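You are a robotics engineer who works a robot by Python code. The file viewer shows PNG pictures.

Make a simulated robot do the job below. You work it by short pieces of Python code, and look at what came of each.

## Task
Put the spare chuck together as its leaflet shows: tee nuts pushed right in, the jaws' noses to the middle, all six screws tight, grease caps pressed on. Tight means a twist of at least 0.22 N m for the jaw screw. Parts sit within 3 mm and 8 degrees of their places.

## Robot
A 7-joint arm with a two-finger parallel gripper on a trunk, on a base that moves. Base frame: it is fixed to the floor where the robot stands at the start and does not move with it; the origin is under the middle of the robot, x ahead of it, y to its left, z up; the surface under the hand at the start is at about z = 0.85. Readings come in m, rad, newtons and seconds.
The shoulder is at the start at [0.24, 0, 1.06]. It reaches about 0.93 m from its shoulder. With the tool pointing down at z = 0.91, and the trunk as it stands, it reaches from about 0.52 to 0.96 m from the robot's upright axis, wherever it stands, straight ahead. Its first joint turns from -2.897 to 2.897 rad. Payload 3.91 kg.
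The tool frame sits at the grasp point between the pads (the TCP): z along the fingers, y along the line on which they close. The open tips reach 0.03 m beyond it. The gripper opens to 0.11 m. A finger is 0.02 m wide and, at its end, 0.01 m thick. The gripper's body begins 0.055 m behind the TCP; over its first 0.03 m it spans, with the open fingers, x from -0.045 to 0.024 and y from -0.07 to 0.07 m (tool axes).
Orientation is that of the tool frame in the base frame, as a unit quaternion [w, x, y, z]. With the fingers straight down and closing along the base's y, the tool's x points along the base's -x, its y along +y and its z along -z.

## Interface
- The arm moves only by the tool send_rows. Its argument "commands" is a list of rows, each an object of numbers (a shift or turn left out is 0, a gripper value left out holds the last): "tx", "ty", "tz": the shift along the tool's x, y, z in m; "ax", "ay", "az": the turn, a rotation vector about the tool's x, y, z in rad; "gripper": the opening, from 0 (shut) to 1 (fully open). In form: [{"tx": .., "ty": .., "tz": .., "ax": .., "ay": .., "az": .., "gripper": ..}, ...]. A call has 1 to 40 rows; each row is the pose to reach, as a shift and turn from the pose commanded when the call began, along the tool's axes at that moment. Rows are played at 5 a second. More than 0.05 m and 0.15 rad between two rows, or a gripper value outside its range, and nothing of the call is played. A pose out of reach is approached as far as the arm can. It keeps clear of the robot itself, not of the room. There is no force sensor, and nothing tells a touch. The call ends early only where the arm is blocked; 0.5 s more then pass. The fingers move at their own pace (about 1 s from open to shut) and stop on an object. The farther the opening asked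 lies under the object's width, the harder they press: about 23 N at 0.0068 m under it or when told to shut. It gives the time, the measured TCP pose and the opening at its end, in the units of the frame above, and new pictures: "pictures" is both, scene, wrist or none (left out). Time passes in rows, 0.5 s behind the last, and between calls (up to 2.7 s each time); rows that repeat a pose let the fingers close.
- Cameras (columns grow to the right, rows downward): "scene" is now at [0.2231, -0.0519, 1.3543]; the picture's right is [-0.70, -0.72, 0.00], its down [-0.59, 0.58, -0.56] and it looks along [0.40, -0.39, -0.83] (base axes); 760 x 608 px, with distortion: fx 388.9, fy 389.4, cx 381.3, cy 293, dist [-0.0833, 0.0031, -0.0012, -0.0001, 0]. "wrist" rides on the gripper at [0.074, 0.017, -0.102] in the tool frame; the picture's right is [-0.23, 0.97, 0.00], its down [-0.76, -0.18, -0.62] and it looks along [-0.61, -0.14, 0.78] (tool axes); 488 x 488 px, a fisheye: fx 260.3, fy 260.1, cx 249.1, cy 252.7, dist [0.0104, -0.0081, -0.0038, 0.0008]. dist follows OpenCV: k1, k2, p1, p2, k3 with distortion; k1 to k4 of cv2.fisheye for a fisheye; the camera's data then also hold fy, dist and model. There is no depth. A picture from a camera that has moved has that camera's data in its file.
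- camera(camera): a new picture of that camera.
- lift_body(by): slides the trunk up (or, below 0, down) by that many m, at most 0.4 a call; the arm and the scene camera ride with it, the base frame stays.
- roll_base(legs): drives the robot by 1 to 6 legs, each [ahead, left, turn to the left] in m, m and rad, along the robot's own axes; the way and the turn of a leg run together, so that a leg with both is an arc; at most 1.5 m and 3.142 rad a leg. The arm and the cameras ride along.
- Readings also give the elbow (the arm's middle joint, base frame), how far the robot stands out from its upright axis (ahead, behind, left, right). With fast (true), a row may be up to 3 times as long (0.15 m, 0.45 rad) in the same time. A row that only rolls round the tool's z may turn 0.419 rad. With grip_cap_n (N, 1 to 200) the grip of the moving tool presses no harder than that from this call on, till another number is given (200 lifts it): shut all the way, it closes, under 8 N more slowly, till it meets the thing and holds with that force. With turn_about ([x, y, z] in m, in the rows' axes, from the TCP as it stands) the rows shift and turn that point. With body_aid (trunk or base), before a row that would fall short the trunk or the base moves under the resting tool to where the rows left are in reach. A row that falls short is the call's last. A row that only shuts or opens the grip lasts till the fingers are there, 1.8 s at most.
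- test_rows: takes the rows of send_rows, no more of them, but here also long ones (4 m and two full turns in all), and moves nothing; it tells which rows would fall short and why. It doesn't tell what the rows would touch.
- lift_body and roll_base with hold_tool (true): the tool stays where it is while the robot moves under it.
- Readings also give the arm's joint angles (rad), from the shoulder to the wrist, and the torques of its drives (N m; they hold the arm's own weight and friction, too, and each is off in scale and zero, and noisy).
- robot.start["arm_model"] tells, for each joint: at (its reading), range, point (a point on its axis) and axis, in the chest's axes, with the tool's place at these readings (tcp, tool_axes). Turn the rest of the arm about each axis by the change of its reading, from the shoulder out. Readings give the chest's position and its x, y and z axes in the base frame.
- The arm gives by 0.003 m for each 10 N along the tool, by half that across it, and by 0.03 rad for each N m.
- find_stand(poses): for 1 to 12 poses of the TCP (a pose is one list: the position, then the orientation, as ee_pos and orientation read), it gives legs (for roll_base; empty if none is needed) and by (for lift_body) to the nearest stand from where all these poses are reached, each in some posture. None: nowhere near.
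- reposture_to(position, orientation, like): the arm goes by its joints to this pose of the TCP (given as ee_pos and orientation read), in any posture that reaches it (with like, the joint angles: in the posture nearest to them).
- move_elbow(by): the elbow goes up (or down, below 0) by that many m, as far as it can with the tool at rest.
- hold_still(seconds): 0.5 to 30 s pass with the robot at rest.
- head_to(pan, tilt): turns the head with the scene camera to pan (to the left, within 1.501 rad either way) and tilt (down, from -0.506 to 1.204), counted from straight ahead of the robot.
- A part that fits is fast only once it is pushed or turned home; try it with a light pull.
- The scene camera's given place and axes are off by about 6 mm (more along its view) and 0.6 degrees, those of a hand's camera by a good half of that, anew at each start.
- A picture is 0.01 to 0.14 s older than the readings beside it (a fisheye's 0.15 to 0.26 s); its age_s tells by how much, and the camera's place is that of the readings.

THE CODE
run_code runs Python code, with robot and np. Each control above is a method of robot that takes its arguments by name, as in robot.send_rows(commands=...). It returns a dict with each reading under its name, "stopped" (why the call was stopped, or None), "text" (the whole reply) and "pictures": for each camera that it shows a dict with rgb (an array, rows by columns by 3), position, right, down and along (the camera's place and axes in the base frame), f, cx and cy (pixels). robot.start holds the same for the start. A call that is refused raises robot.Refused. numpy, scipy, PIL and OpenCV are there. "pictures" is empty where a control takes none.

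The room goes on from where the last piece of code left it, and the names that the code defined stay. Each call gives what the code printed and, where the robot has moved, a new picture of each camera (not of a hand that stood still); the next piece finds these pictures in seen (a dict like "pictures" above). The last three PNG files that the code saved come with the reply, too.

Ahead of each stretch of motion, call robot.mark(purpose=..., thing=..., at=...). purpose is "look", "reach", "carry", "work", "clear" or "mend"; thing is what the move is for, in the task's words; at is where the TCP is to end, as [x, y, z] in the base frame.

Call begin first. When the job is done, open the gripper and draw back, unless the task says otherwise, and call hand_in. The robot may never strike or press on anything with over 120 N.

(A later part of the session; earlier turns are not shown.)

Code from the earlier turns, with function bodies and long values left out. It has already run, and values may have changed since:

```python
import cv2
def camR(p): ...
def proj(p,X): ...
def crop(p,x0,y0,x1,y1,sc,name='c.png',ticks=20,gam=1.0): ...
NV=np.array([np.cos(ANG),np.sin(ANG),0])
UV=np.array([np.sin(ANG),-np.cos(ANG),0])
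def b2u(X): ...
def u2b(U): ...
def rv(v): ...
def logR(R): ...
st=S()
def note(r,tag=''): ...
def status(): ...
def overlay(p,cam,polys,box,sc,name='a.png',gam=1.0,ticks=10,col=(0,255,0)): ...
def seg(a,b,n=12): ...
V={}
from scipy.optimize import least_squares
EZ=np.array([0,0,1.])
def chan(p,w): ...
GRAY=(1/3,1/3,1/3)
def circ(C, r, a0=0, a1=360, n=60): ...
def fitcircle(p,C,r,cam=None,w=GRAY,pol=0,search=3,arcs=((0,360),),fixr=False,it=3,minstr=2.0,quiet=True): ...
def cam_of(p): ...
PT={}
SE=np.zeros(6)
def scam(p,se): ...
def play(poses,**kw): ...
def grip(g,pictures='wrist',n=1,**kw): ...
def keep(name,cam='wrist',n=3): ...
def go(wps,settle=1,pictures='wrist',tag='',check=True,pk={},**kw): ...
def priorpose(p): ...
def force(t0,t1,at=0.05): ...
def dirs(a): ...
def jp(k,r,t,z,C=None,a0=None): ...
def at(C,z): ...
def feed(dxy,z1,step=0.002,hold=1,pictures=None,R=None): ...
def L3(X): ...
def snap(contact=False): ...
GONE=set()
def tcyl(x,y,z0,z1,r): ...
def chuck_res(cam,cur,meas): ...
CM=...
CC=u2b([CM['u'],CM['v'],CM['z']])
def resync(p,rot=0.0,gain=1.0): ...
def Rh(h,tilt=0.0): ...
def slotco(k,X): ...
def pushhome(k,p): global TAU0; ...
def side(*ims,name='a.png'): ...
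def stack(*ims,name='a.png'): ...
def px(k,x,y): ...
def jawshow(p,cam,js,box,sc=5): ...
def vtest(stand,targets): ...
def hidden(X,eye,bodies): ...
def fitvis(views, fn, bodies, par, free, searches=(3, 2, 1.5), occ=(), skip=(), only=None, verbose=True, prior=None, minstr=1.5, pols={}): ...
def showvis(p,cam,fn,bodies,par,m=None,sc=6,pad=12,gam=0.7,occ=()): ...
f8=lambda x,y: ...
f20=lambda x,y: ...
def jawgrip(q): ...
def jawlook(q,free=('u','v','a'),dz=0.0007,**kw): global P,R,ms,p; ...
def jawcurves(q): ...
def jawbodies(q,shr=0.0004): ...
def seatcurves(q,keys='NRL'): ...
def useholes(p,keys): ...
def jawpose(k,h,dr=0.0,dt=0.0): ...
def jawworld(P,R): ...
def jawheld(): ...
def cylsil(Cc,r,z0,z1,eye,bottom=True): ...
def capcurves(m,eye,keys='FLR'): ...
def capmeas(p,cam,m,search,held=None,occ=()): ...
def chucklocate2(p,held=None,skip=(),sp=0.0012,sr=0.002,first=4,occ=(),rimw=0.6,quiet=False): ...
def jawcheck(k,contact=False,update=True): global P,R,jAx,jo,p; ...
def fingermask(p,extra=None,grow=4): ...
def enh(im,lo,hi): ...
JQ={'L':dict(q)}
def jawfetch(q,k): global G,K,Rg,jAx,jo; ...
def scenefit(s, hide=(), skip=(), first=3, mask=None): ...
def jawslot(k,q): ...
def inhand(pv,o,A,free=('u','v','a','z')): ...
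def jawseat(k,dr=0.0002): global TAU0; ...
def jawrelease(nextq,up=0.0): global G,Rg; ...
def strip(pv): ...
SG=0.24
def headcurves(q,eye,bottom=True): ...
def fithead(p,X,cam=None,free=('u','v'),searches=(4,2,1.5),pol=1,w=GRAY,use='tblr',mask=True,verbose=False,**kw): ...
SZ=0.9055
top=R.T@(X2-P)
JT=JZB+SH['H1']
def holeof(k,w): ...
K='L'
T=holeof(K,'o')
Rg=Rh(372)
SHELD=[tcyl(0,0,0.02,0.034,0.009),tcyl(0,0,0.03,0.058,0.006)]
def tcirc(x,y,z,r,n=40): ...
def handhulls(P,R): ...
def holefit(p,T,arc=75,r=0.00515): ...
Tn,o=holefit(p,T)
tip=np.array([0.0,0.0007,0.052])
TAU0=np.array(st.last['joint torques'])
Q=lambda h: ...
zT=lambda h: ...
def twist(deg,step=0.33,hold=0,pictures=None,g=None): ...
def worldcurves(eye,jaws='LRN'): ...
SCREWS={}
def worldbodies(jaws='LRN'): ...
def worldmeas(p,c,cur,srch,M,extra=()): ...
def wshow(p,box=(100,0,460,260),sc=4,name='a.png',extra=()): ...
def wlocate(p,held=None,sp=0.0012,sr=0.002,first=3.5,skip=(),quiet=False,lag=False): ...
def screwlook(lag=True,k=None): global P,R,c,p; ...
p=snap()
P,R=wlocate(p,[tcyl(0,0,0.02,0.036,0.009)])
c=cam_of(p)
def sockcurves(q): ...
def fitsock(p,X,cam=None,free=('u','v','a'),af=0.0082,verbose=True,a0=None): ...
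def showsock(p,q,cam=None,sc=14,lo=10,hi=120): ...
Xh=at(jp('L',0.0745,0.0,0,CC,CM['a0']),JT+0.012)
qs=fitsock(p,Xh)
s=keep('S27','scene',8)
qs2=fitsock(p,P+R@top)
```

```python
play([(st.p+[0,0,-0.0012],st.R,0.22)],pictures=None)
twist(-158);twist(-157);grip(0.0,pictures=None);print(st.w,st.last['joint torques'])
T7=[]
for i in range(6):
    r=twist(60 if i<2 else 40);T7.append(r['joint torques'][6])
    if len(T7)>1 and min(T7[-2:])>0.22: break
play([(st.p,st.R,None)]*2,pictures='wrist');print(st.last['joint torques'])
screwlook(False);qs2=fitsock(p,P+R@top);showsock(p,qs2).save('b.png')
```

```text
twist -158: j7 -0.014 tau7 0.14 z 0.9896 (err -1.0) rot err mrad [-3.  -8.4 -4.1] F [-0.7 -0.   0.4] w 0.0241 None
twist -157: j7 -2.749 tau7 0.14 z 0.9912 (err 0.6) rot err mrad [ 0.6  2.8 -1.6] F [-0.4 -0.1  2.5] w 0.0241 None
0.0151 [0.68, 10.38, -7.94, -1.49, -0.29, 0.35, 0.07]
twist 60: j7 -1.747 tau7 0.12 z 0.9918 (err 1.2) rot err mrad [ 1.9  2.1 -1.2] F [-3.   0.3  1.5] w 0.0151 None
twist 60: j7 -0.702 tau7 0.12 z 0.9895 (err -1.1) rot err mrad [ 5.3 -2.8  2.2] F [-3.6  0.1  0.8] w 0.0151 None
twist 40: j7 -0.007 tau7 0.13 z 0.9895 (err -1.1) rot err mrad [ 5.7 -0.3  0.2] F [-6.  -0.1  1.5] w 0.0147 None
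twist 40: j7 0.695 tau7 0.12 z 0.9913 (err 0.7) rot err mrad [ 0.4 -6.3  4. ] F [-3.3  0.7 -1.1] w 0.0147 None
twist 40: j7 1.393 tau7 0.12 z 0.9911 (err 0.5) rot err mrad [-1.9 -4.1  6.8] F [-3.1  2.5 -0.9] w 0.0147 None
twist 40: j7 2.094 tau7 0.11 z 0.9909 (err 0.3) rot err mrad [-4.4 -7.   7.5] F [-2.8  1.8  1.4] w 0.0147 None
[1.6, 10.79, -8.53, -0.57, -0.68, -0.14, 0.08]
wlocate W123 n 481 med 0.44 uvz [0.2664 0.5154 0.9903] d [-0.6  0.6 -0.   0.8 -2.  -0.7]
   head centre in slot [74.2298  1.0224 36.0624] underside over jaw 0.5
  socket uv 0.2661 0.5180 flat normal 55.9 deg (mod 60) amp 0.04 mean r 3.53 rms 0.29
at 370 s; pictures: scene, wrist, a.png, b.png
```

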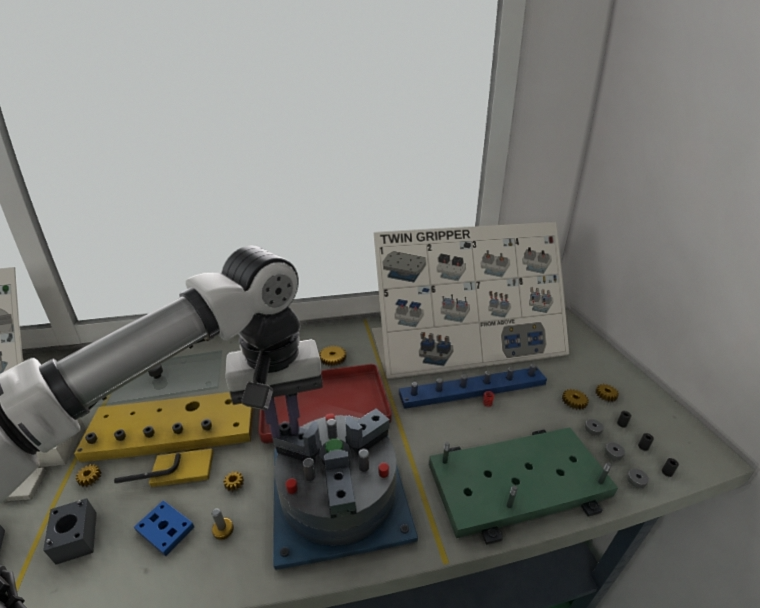

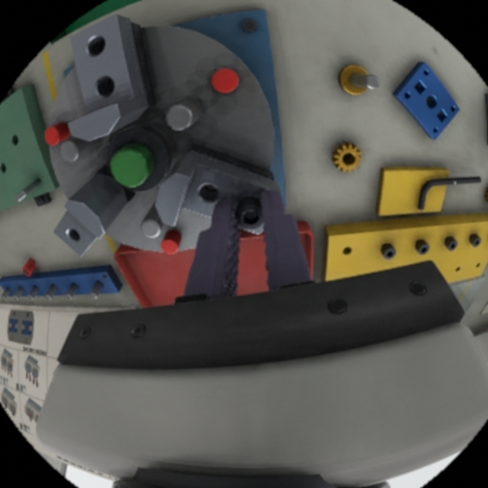

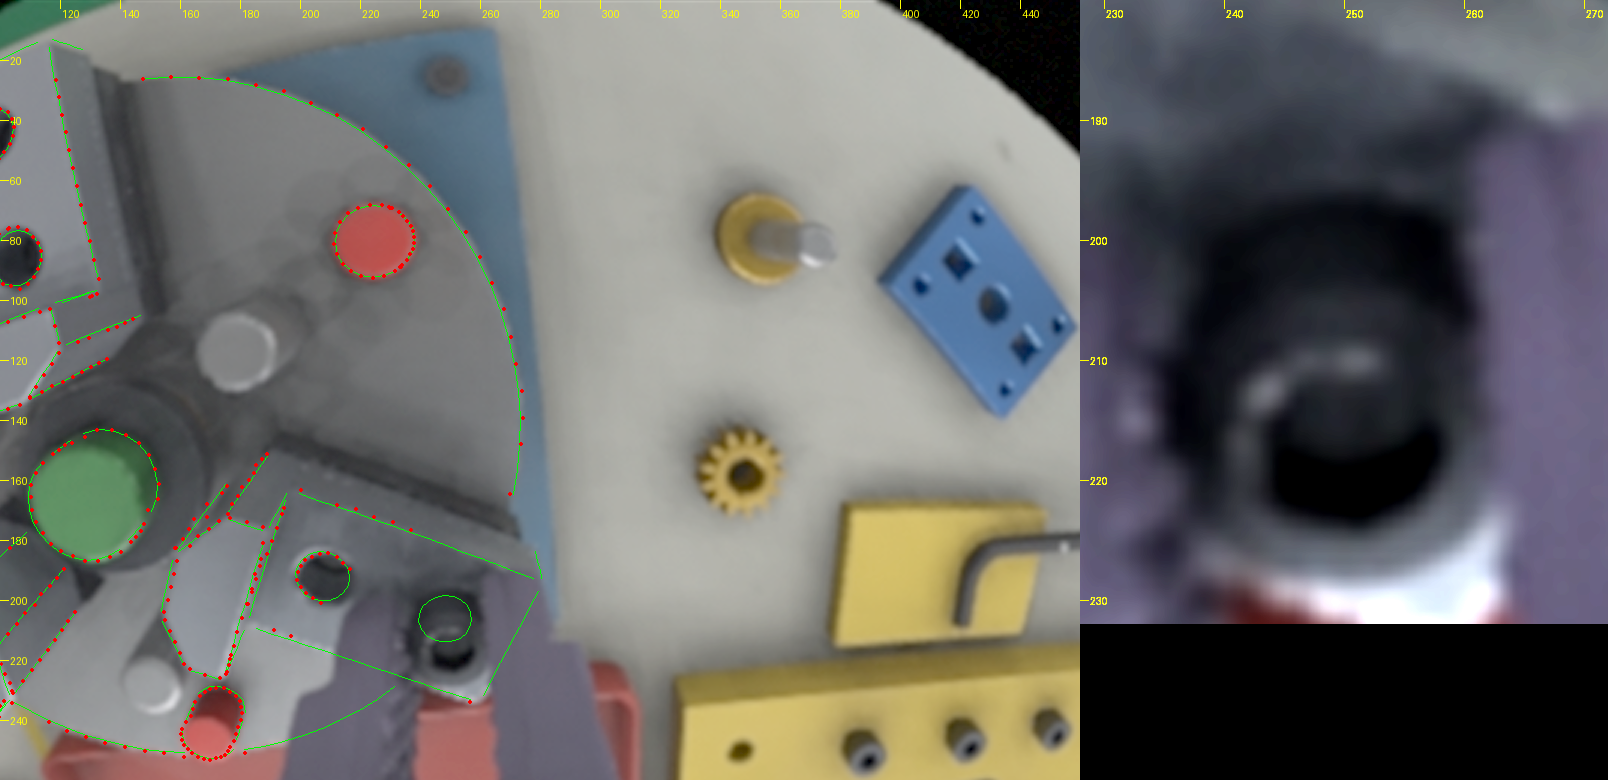

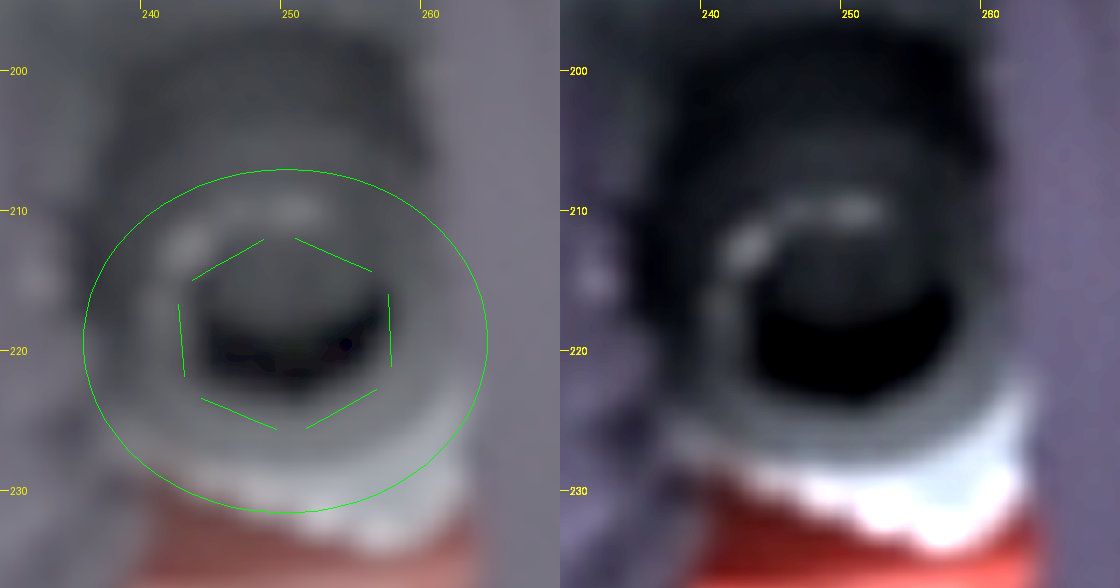

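```python
pa=keep('Wa','wrist',8)
twist(30,hold=2,pictures='wrist');pb=keep('Wb','wrist',8)
side(*[enh(crop(x,232,196,268,232,16,None,10),10,90) for x in(pa,pb)],enh(crop(V['W122'],232,196,268,232,16,None,10),10,90))
```

```text
twist 30: j7 2.618 tau7 0.11 z 0.9897 (err -0.9) rot err mrad [-4.4  0.5  6.1] F [-4.   0.6  0.3] w 0.0147 None
at 371 s; pictures: scene, wrist, a.png
```

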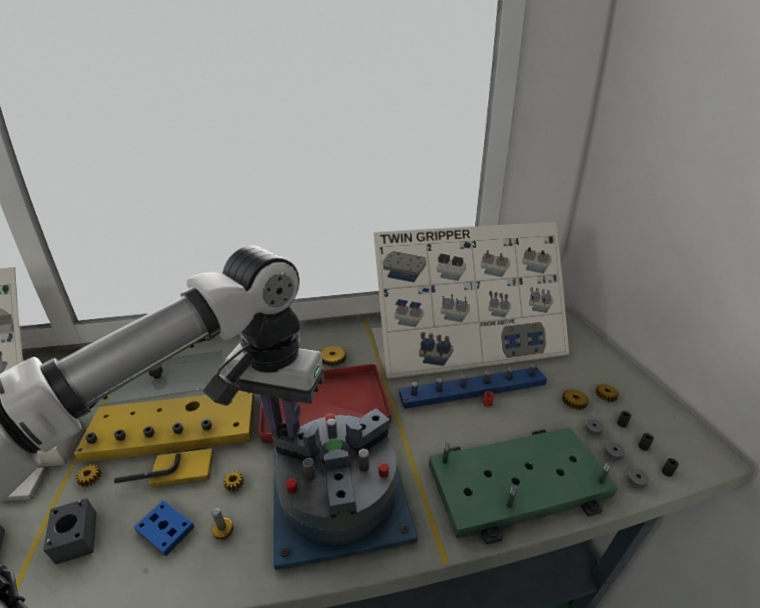

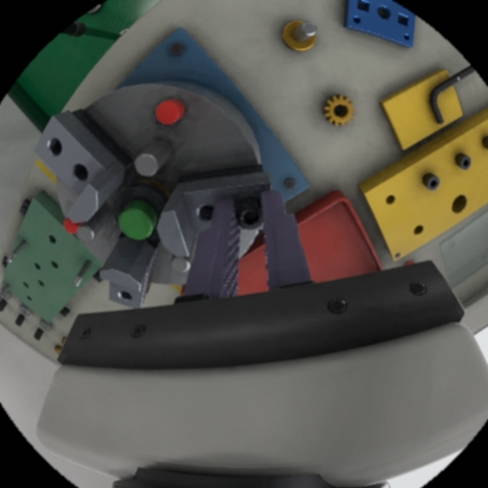

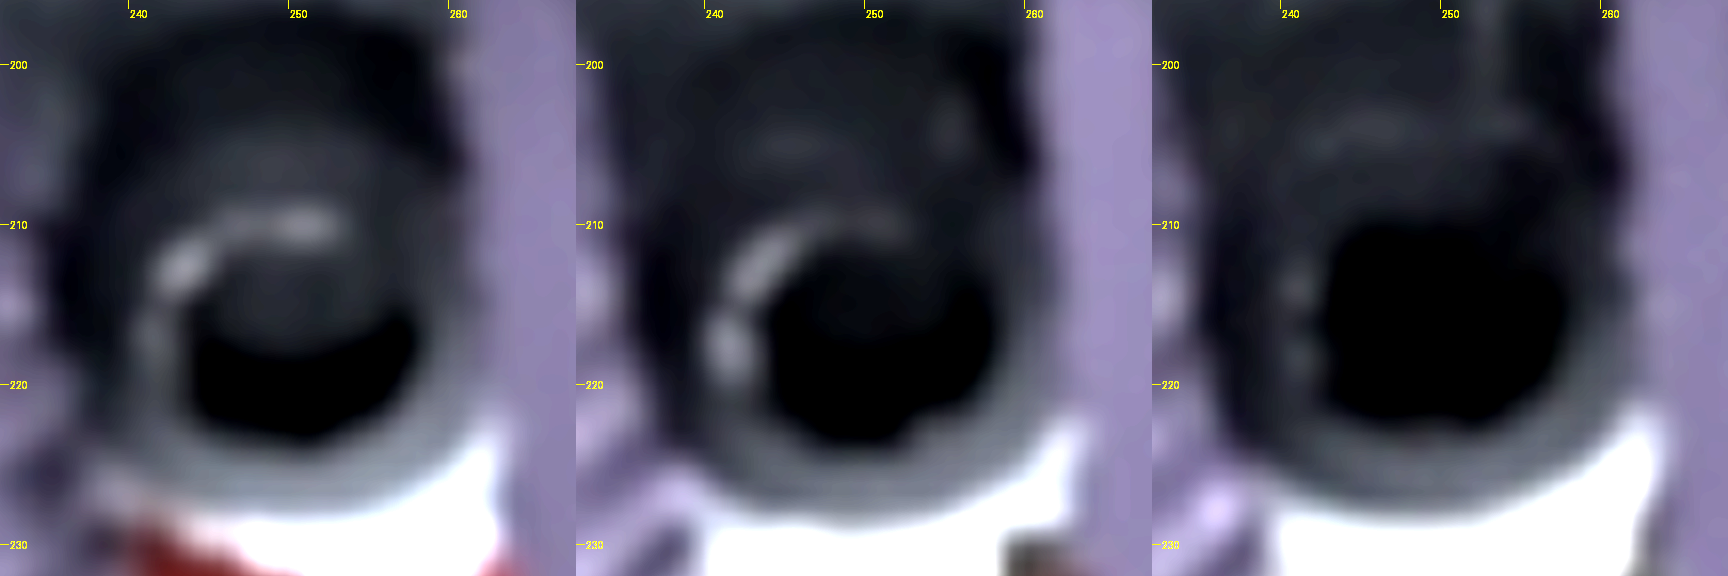

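```python
def rayheight(p,X,axis):
    # height at which the sight line through X passes the upright axis
    c=cam_of(p);o=c['position'];d=X-o;t=((axis-o)[:2]@d[:2])/(d[:2]@d[:2]);Y=o+t*d;return Y[2],np.cross(np.r_[d[:2]/np.linalg.norm(d[:2]),0],Y-axis)[2]
AX=jp('L',0.0744,0.0,0,CC,CM['a0']);ims=[]
for k in('W117','W119','W120','W121','W122','W123','Wa','Wb'):
    pv=V[k];pv['contact']=True;P,R=wlocate(pv,SHELD,lag=k in('W119','W120','Wb'),quiet=True)
    X,qs,sh=fithead(pv,P+R@top,use='t',searches=(2.5,1.5));z,lat=rayheight(pv,X,AX);print(k,'TCP z %.4f'%P[2],'top over jaw %.2f'%((z-JT)*1e3),'lateral %.2f'%(lat*1e3),'slot',slotco('L',X)*1e3);ims.append(sh(6))
stack(side(*ims[:4],name=None),side(*ims[4:],name=None))
s=keep('S28','scene',8);crop(s,260,395,320,450,14,'b.png',10,0.6)
```

```text
W117 TCP z 0.9942 top over jaw 13.31 lateral -0.29 slot [74.8193  0.5604 44.9899]
  lag roll 3.5 deg
W119 TCP z 0.9930 top over jaw 13.77 lateral -0.59 slot [74.8437 -0.5175 43.7921]
  lag roll 2.0 deg
W120 TCP z 0.9933 top over jaw 12.84 lateral -0.08 slot [74.4057  0.4353 44.1468]
W121 TCP z 0.9918 top over jaw 13.47 lateral 0.12 slot [73.7507 -0.5573 42.6197]
W122 TCP z 0.9904 top over jaw 11.09 lateral -0.44 slot [73.9133 -0.1753 41.2052]
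W123 TCP z 0.9903 top over jaw 9.56 lateral 0.56 slot [74.699   0.7211 41.0623]
Wa TCP z 0.9903 top over jaw 9.54 lateral 0.60 slot [74.7297  0.7491 41.065 ]
  lag roll -1.0 deg
Wb TCP z 0.9901 top over jaw 10.22 lateral -0.11 slot [74.3031  0.0943 40.9437]
at 371 s; pictures: a.png, b.png
```

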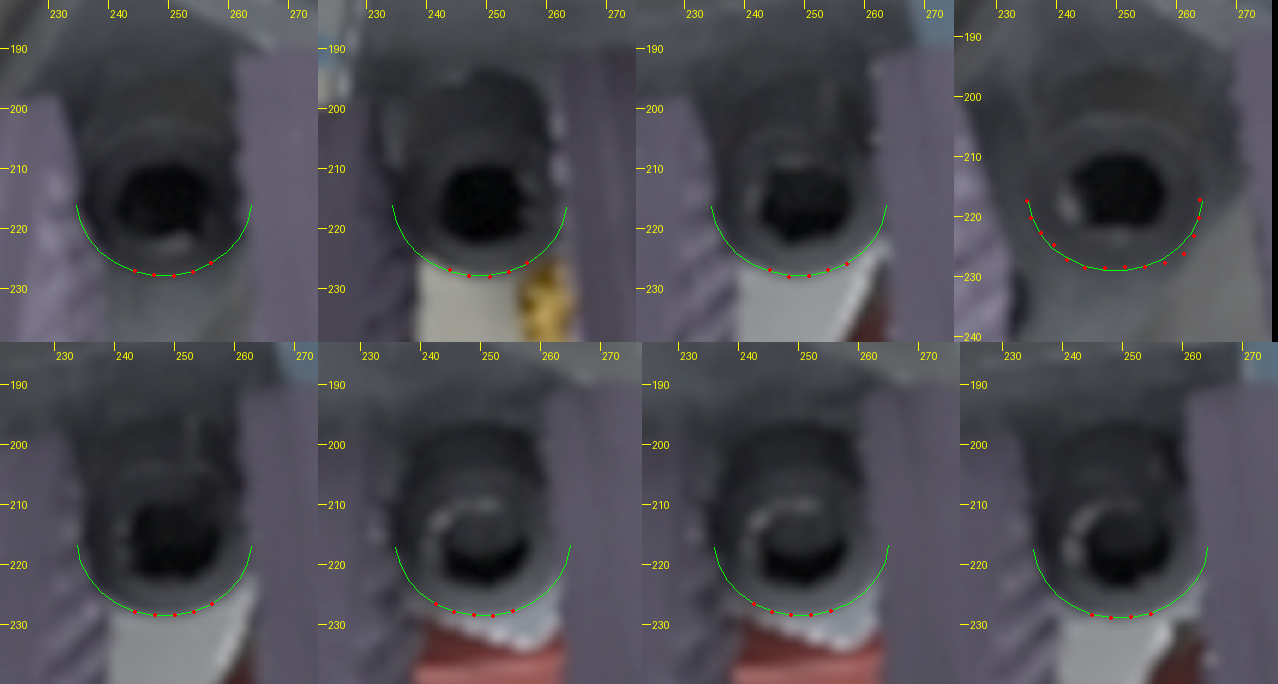

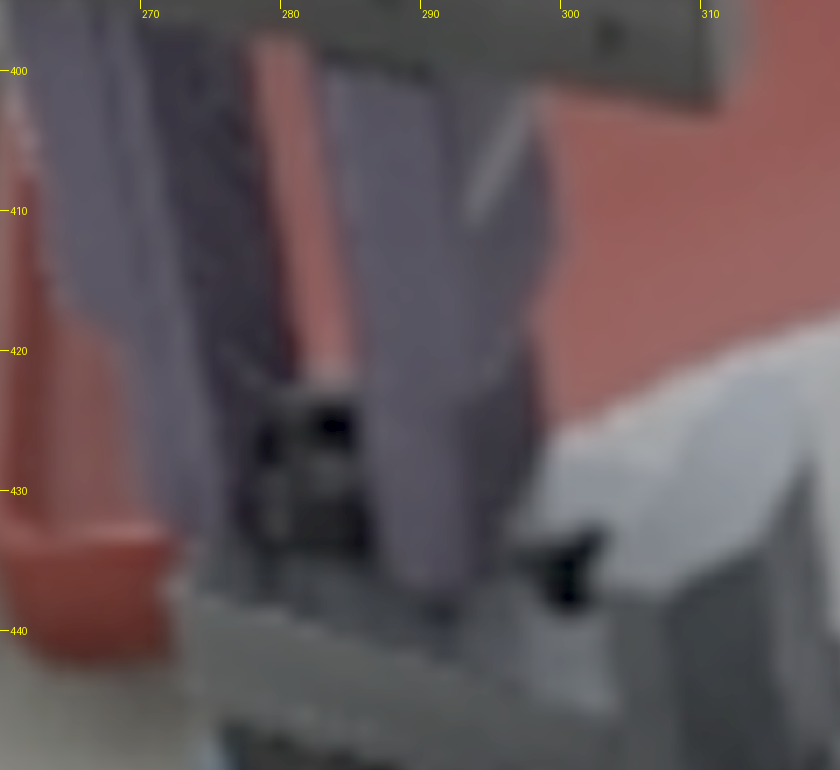

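```python
play([(st.p+[0,0,-0.0004],st.R,0.22)],pictures=None)
twist(-155);twist(-155);grip(0.0,pictures=None);print(st.w,st.last['joint torques'])
SEQ=[keep('Wc0','wrist',4)]
for i in range(3):
    r=twist(90);SEQ.append(keep('Wc%d'%(i+1),'wrist',4))
    if r['joint torques'][6]>0.22: break
side(*[enh(crop(x,232,196,268,232,11,None,10),10,90) for x in SEQ])
```

```text
twist -155: j7 -0.052 tau7 0.15 z 0.9899 (err -0.3) rot err mrad [-2.8 -2.8  1.1] F [-0.3  0.1 -0.9] w 0.0237 None
twist -155: j7 -2.737 tau7 0.10 z 0.9913 (err 1.1) rot err mrad [-1.1  1.7  1.2] F [-0.4  0.   2. ] w 0.0237 None
0.0153 [0.22, 10.23, -8.11, -2.37, -0.06, 0.29, 0.11]
twist 90: j7 -1.229 tau7 0.11 z 0.9902 (err 0.0) rot err mrad [ 7.4 -3.7  3.3] F [-2.8 -3.4 -1. ] w 0.0153 None
twist 90: j7 0.342 tau7 0.15 z 0.9887 (err -1.5) rot err mrad [ 3.2 -5.1  0.1] F [-5.9 -0.6 -1.9] w 0.0153 None
twist 90: j7 1.916 tau7 0.12 z 0.9883 (err -1.9) rot err mrad [-1.8 -7.8  5.2] F [-3.   4.6 -4.6] w 0.0153 None
at 381 s; pictures: scene, wrist, a.png
```

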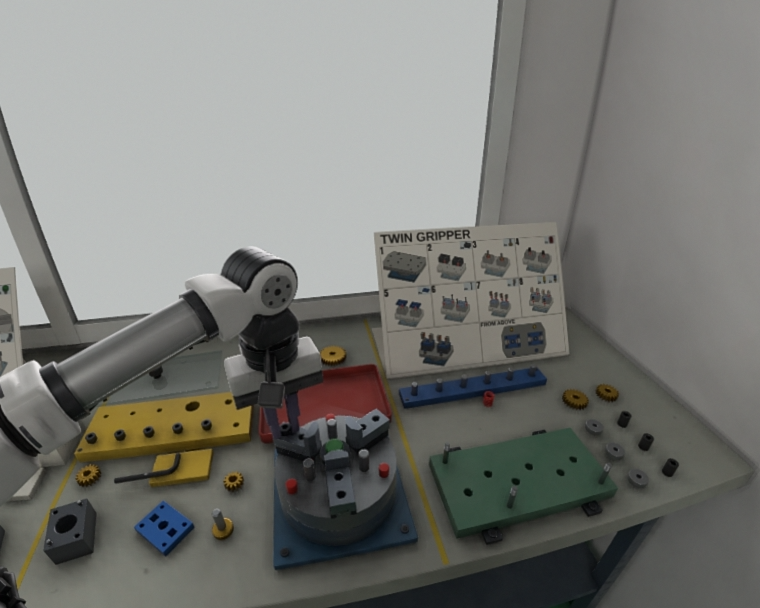

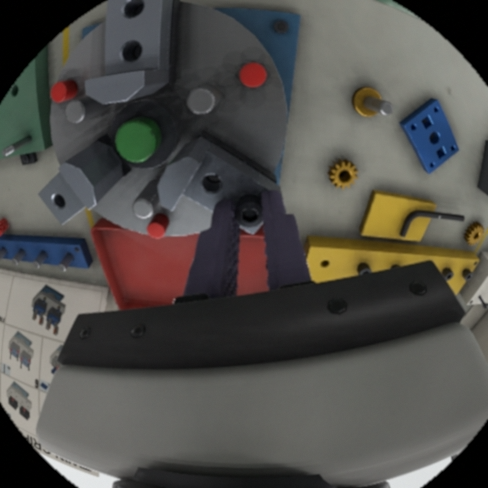

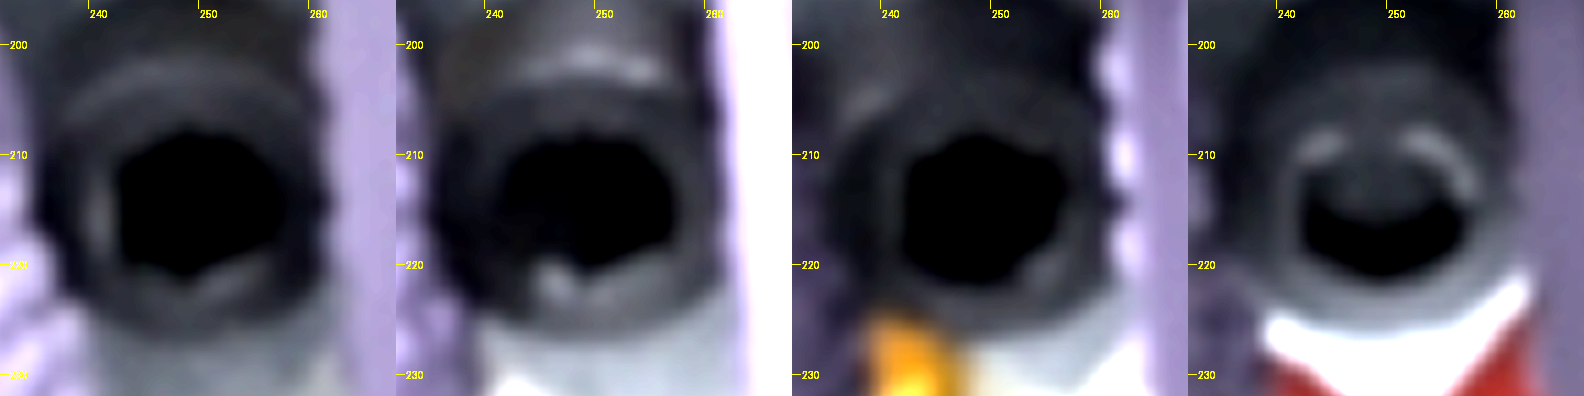

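```python
play([(st.p+u2b([-0.0004,0.0004,-0.0015]),st.R,None)],pictures=None)
twist(45,hold=3,pictures='wrist');p=snap(True);P,R=wlocate(p,SHELD)
X,qs,sh=fithead(p,P+R@top,use='t',searches=(2.5,1.5));z,lat=rayheight(p,X,AX);print('TCP z %.4f'%P[2],'top over jaw %.2f'%((z-JT)*1e3),'lateral %.2f'%(lat*1e3))
s=keep('S29','scene',8)
side(*[enh(crop(x,232,190,268,232,11,None,10),10,90) for x in (SEQ[-1],p)],crop(s,265,405,305,447,11,None,10,0.6))
```

```text
twist 45: j7 2.693 tau7 0.10 z 0.9894 (err 0.7) rot err mrad [-3.3  2.3  3.7] F [1.9 3.  0.1] w 0.0153 None
wlocate W124 n 359 med 0.40 uvz [0.2664 0.5169 0.9894] d [ 0.3  0.9  0.3 -0.5 -2.3 -2. ]
TCP z 0.9894 top over jaw 9.15 lateral 0.70
at 383 s; pictures: scene, wrist, a.png
```

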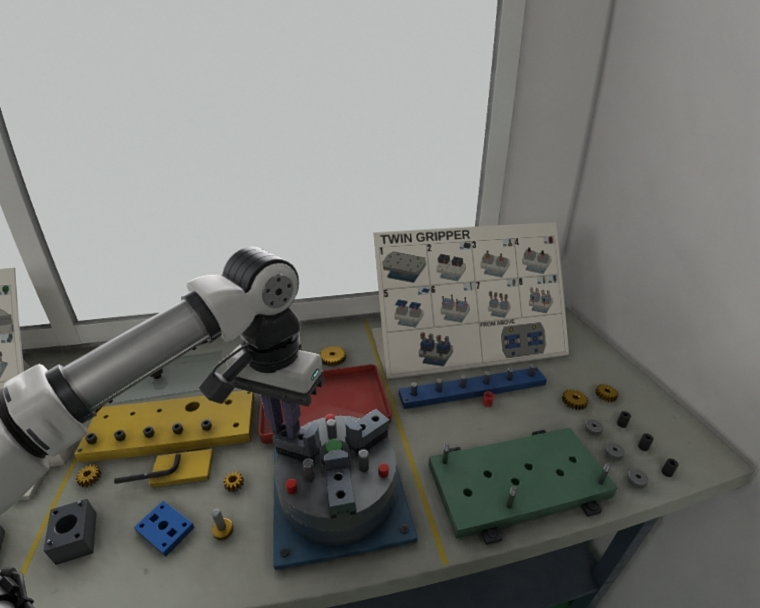

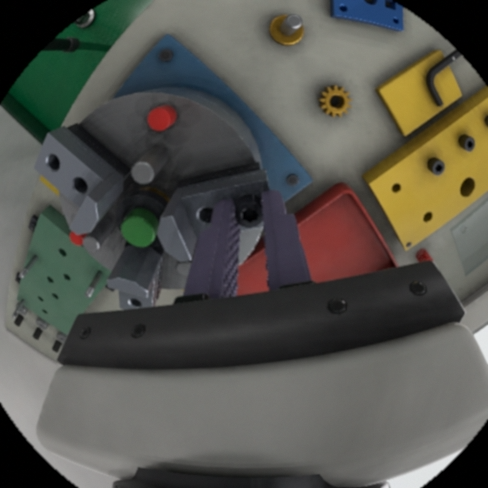

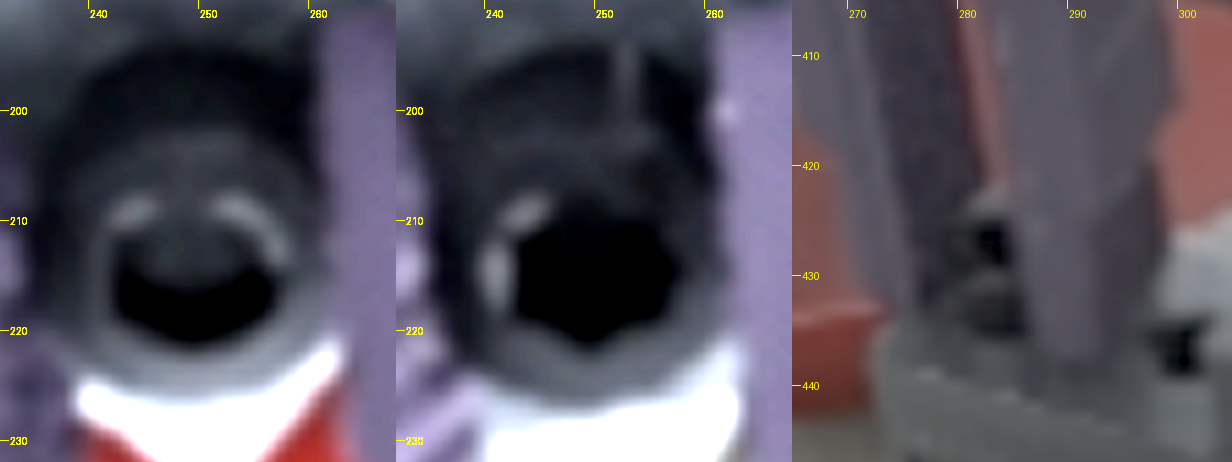

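```python
def scenefit2(s,extra=(),first=3):
    c0=scam(s,SE);x=np.zeros(6)
    def cam(x): 
        c=dict(c0);c['position']=c0['position']+x[:3];c['right'],c['down'],c['along']=camR(c0)@rv(x[3:]).T;return c
    for srch in(first,1.5,1.2):
        c=cam(x);cur=worldcurves(c['position']);m=worldmeas(s,c,cur,srch,None,extra)
        def f(x):
            r=chuck_res(cam(x),cur,m);r=np.sign(r)*0.3*np.sqrt(np.log1p((r/0.3)**2));return np.r_[r/0.5,x[:3]/0.004,x[3:]/0.004]
        x=least_squares(f,x,x_scale=1e-3).x
    c=cam(x);r=chuck_res(c,cur,m);print('scene fit n',len(r),'med %.2f'%np.median(np.abs(r)),np.round(x*1e3,1));s['fit']=c;s['meas']=m;return c
cs=scenefit2(s,handhulls(P,R))
L=[(circ(at(AX,JT),0.008),(0,255,0)),(circ(at(AX,JT+0.01),0.008),(255,255,0)),(circ(at(AX,JT+0.01),0.004),(255,255,0))]+[(X,(0,255,255)) for n,(X,N) in jawcurves(JQ['L']).items() if n in('topP','topM','rear','holeM')]
side(overlay(s,cs,L,(268,415,308,447),20,None,0.6,10),enh(crop(s,268,415,308,447,20,None,10),10,110))
s2=V['S28'];cs2=scenefit2(s2,handhulls(P,R))
side(overlay(s2,cs2,L,(268,415,308,447),20,None,0.6,10),enh(crop(s2,268,415,308,447,20,None,10),10,110),name='b.png')
```

```text
scene fit n 482 med 0.24 [ 0.6  1.4 -2.  -4.3 -0.6 -2.1]
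scene fit n 476 med 0.24 [ 0.6  1.3 -1.7 -3.6 -0.7 -2.6]
at 383 s; pictures: a.png, b.png
```

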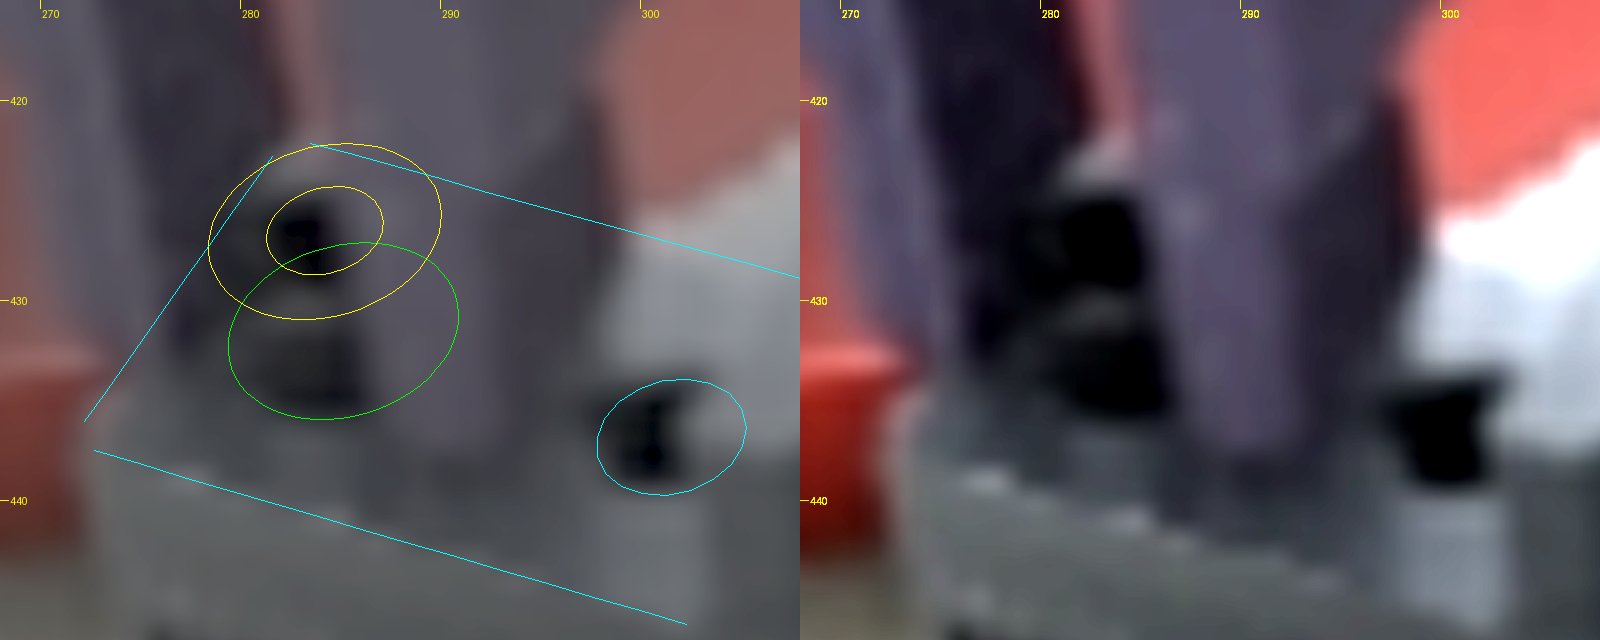

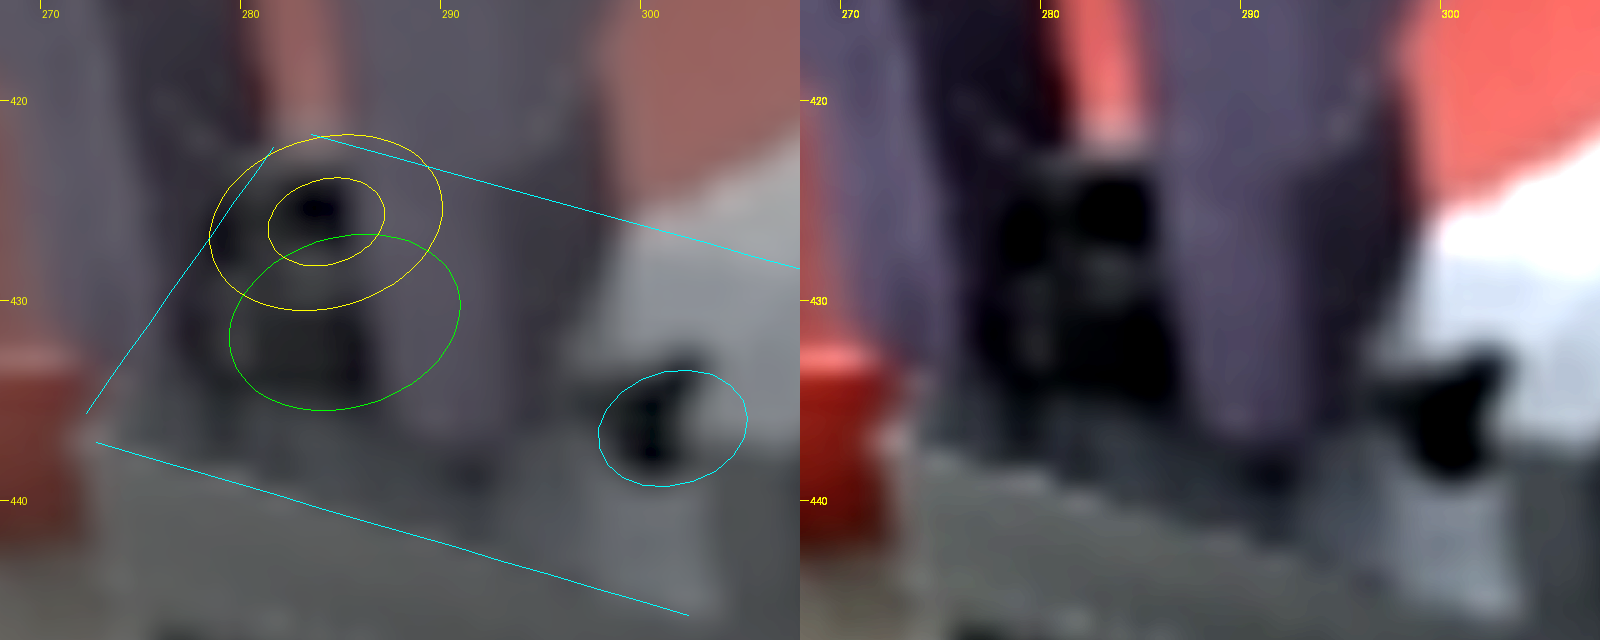

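```python
def rows_roll(a0,a1,g=None,step=0.41):
    n=int(np.ceil(abs(a1-a0)/step));return [dict(az=float(a0+(a1-a0)*(i+1)/n),**({} if g is None else dict(gripper=g))) for i in range(n)]
def send(rows,pictures=None,**kw):
    # raw rows; keeps my record of the commanded pose
    r=robot.send_rows(commands=rows,**({'pictures':pictures} if pictures else {}),**kw);l=rows[-1]
    st.p=st.p+st.R@[l.get('tx',0),l.get('ty',0),l.get('tz',0)];st.R=st.R@rv([l.get('ax',0),l.get('ay',0),l.get('az',0)])
    for x in rows:
        if 'gripper' in x: st.g=x['gripper']
    note(r)
    if r['stopped']: print('STOPPED',r['text'])
    for k in r:
        if 'reach' in k or 'block' in k: print('!!',k,r[k])
    return r
def report(tag=''):
    r=st.last;print(tag,'t %.1f j7 %.3f tau7 %.2f z %.4f (err %.1f) rot err'%(r['time'],st.q[6],r['joint torques'][6],st.mp[2],(st.mp[2]-st.p[2])*1e3),np.round(logR(st.R.T@st.mR)*1e3,1),'F',force(TAU0,r['joint torques']),'w',st.w)
play([(st.p+[0,0,0.0005],st.R,0.22)],pictures=None)
a=-np.radians(310);send(rows_roll(0,a)+[dict(az=a),dict(az=a,gripper=0.0)]);report('wound back')
SEQ=[keep('Wd0','wrist',4)]
for i in range(4):
    r=twist(30);SEQ.append(keep('Wd%d'%(i+1),'wrist',4))
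    if r['joint torques'][6]>0.22: break
side(*[enh(crop(x,232,196,268,232,9,None,10),10,90) for x in SEQ])
```

```text
wound back t 387.9 j7 -2.648 tau7 0.11 z 0.9893 (err 0.1) rot err [-0.2  4.5 -2.8] F [-0.  -0.   1.1] w 0.0154
twist 30: j7 -2.145 tau7 0.11 z 0.9891 (err -0.1) rot err mrad [-4.9  2.9  5.6] F [ 0.6  1.2 -0.1] w 0.0154 None
twist 30: j7 -1.641 tau7 0.10 z 0.9891 (err -0.1) rot err mrad [4.  2.  1.6] F [0.  0.2 0.1] w 0.0154 None
twist 30: j7 -1.140 tau7 0.16 z 0.9891 (err -0.1) rot err mrad [6.8 2.3 2.4] F [-2.5 -2.6  0.4] w 0.0154 None
twist 30: j7 -0.618 tau7 0.17 z 0.9891 (err -0.1) rot err mrad [-0.7  2.7  0. ] F [-3.7 -0.6  0.7] w 0.0153 None
at 391 s; pictures: scene, wrist, a.png
```

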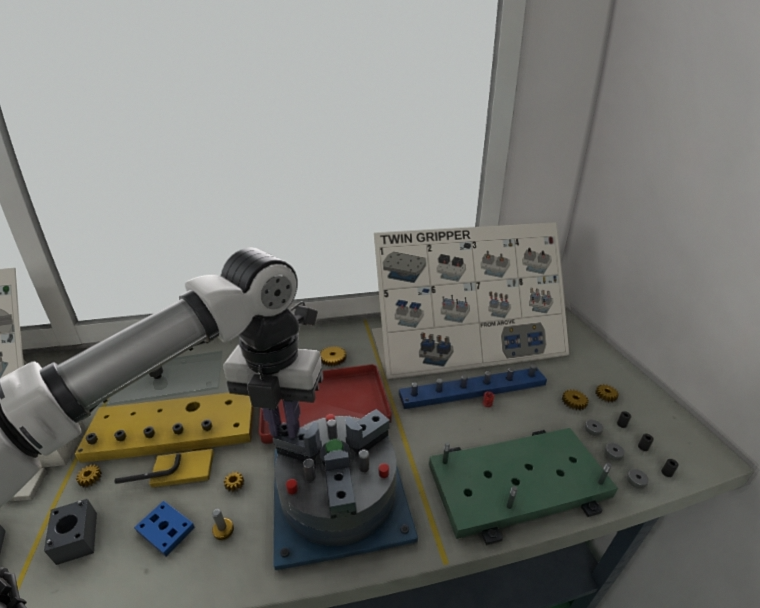

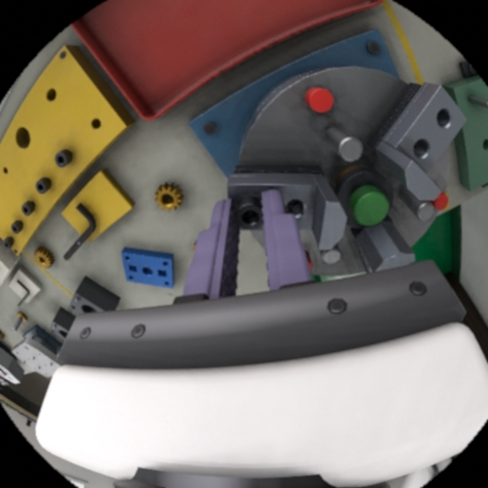

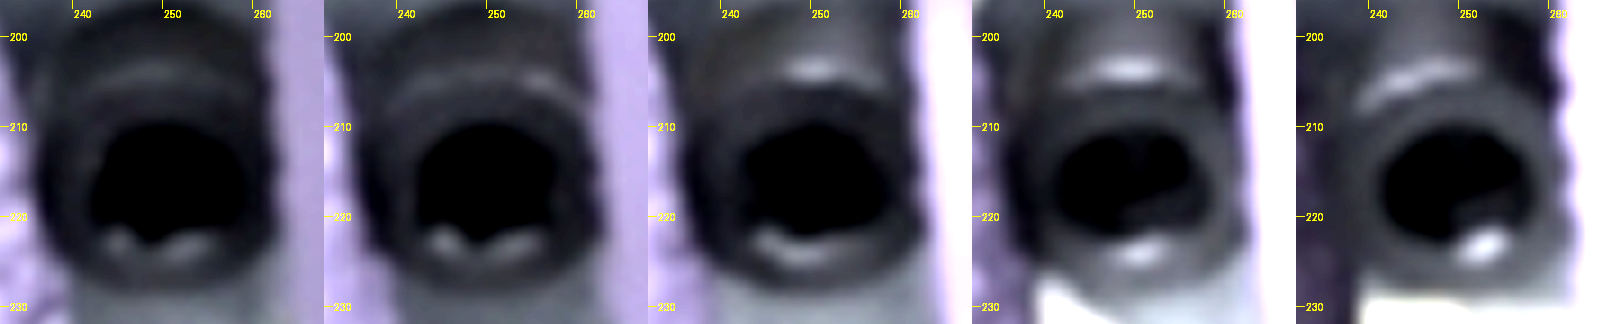

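```python
SCREWS['Lo']=at(AX,JT+0.010);JQ['L']=jawslot('L',dict(JQ['L'],r=0.0613,t=0.0001,h=0.0139,da=np.radians(-0.5)))
def heading(R=None):
    x=b2u((st.R if R is None else R)[:,0]);return np.degrees(np.arctan2(-x[1],-x[0]))
def screwfetch(k,h0,h1,xoff=0.0,g=0.22):
    # from the chuck (hand heading h0, unwrapped) to rack screw k, gripped with heading h1
    global p,P,R,top
    robot.mark(purpose="clear",thing="screw",at=L3(at(st.p,1.03)))
    if st.g<0.1: play([(st.p,st.R,g)],pictures=None)
    X=PT[k]+u2b([0.0007,-0.001,0]);Rg=Rh(h1);off=np.array([xoff,0,0]);G=at(X-Rg@off,SZ);robot.mark(purpose="reach",thing="screw",at=L3(G));f=lambda t:Rh(h0+(h1-h0)*t)
    go([(at(st.p,1.012),None,None,0.015),(at(st.p,1.035),f(0.12),None),(at((st.p+G)/2,1.035),f(0.45),SG),(at(G,1.0),f(0.8),SG),(at(G,0.925),Rg,SG,0.025)],settle=3,blend=0.03,w=0.145)
    p=snap();P,R=priorpose(p);p['pose']=(P-[0,0,0.0007],R);P,R=p['pose'];Xs,qs,sh=fithead(p,X);print('head in tool',R.T@(Xs-P)*1e3,'shift',b2u(Xs-X)*1e3)
    if np.linalg.norm(Xs-X)>0.003: sh().save('a.png');raise RuntimeError('screw not where expected')
    resync(p,0.7);go([(at(Xs-Rg@off,SZ),Rg,SG,0.008)],settle=0,acc=0.008,pictures=None,check=False);grip(0.0,n=2);GONE.add(k)
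    p=snap();P,R=priorpose(p);p['pose']=(P-[0,0,0.0007],R);P,R=p['pose'];X2,qs,sh=fithead(p,Xs,use='tb',searches=(3,1.5));top=R.T@(X2-P);print('w',st.w,'top in tool',top*1e3)
    if abs(st.w-0.0155)>0.0012: raise RuntimeError('odd width')
    resync(p,0.5)
def screwcarry(k,w,h0,h1):
    global p,P,R,c,T,Tn,tip,Rg,K,SHELD
    K=k;T=holeof(k,w);Rg=Rh(h1);tip=np.array([top[0],top[1]+0.0003,top[2]+0.0295]);Ph=T+[0,0,0.010]-Rg@tip;f=lambda t:Rh(h0+(h1-h0)*t)
    SHELD=[tcyl(top[0],top[1],0.02,0.034,0.009),tcyl(top[0],top[1],0.03,0.054,0.006)]
    robot.mark(purpose="carry",thing="screw",at=L3(Ph-[0,0,0.025]))
    go([(st.p+[0,0,0.026],None,None,0.012),(at(st.p,1.01),f(0.2),None),(at((st.p+Ph)/2,1.05),f(0.55),None),(at(Ph,1.05),f(0.92),None),(Ph,Rg,None,0.015)],settle=3,blend=0.03,w=0.145);status()
    screwhover()
def screwhover():
    global p,P,R,c,Tn
    p=snap();P,R=wlocate(p,SHELD);c=cam_of(p);Tn,o=holefit(p,T);print('hole shift',b2u(Tn-T)*1e3,o['n'],'rms %.2f'%o['rms'],'miss',b2u(P+R@tip-Tn)*1e3)
    L=[(tcirc(top[0],top[1],top[2],0.0079),(0,255,0)),(tcirc(top[0],top[1],top[2]+0.01,0.0079),(0,255,0)),(tcirc(*tip,0.0048),(0,255,255)),(circ(Tn-[0,0,0.0011],0.00515),(255,0,255))]
    box=(228,168,272,236);side(wshow(p,sc=2.2,name=None),overlay(p,c,L,box,9,None,0.6,10),enh(crop(p,*box,9,None,10),10,120))
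h=heading()%360;print(h)
screwfetch('s5',h,325);screwcarry('R','o',325,366)
```

```text
251.00000000000006
head in tool [ 0.3066 -1.3629 40.0451] shift [ 0.2056 -0.2997  0.    ]
w 0.0148 top in tool [ 0.0454  0.1514 22.5313]
t 401.1 stopped None | uvz [0.3959 0.5185 1.0215] err mm [ 1.4 -2.3  2.2] rot mrad [-1.8 -0.9 -7.5] w 0.0148 
 q [-0.841  1.963  1.365  1.958  1.131  1.6   -2.836] base [-0.3045, -0.1305, -0.729] chest z 1.0548 elbow [0.0773 0.347  1.1996]
wlocate W127 n 494 med 0.46 uvz [0.3952 0.5179 1.0204] d [-0.2  0.6 -0.6  0.4 -0.   1.2]
hole shift [-0.7231  0.1292  0.    ] 24 rms 0.26 miss [ 0.816   1.8872 11.0871]
at 401 s; pictures: scene, wrist, a.png
```

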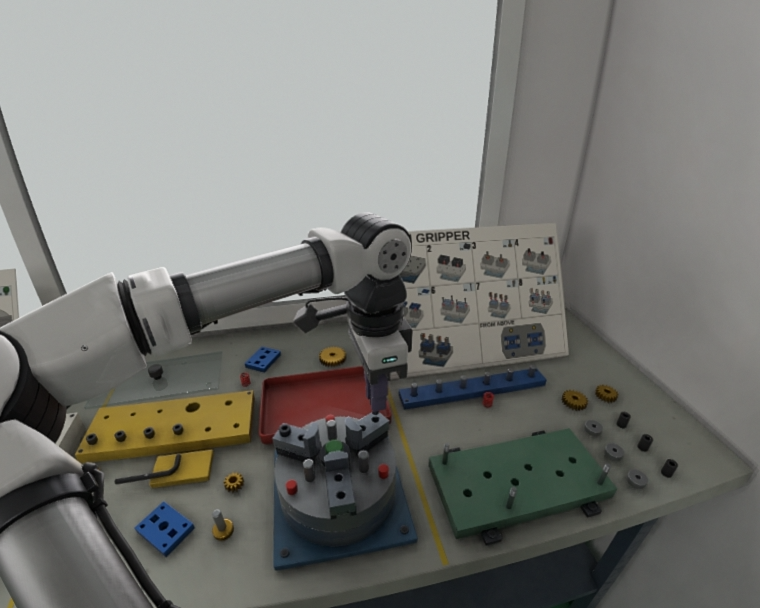

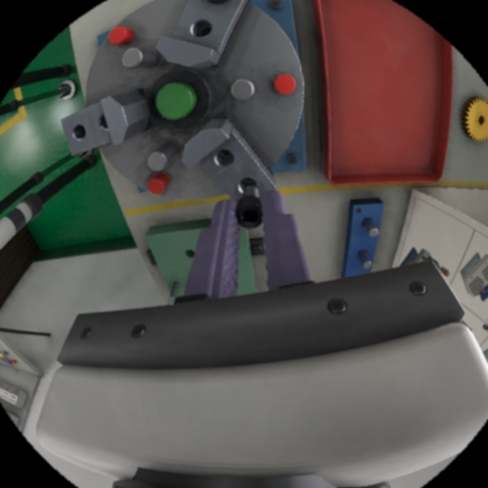

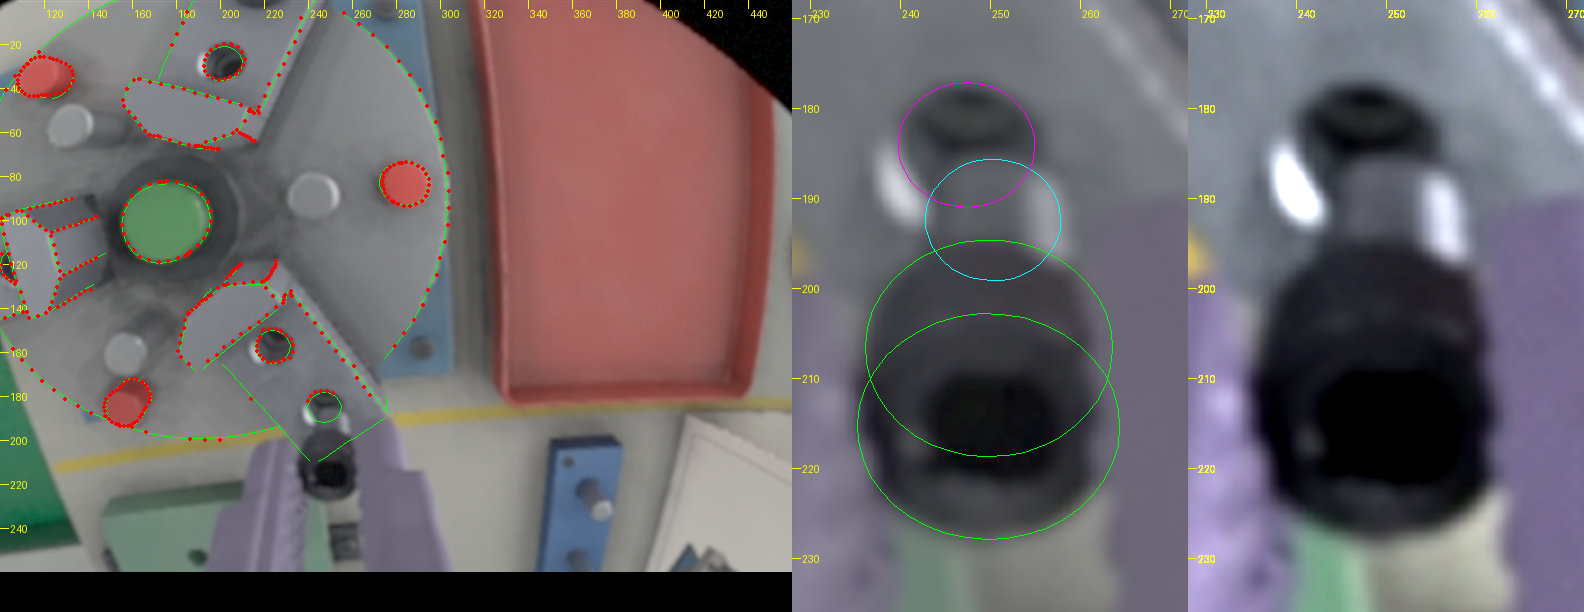

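```python
def screwin(press=0.0015):
    global TAU0,Tn
    Tn=0.7*T+0.3*Tn;resync(p,0.7,0.9);TAU0=np.array(st.last['joint torques']);Q=lambda h:Tn+[0,0,h]-Rg@tip
    play([(Q(h),Rg,None) for h in(0.008,0.005,0.0025,0.0,-0.002,-0.004,-0.004)],pictures=None);F=force(TAU0,st.last['joint torques']);print('mouth F',F,'z err %.1f'%((st.mp[2]-st.p[2])*1e3))
    if F[2]>4.5: print('held up at the mouth');return False
    F=feed(-np.clip(F[:2],-4,4)*0*1e-3,Q(-0.0155-press)[2],step=0.0025,hold=3,pictures='wrist');return True
ok=screwin();screwlook(False)
```

```text
mouth F [0.1 0.4 0.9] z err -0.4
feed z cmd 0.9923 read 0.9956 (err 3.3) F [-0.1  0.2 10.6] w 0.0148
wlocate W128 n 448 med 0.57 uvz [0.3937 0.5148 0.9957] d [ 0.8  1.  -0.2  0.3  0.6  0.4]
   head centre in slot [72.0519 -0.8384 41.5072] underside over jaw 5.9
at 405 s; pictures: scene, wrist, a.png
```

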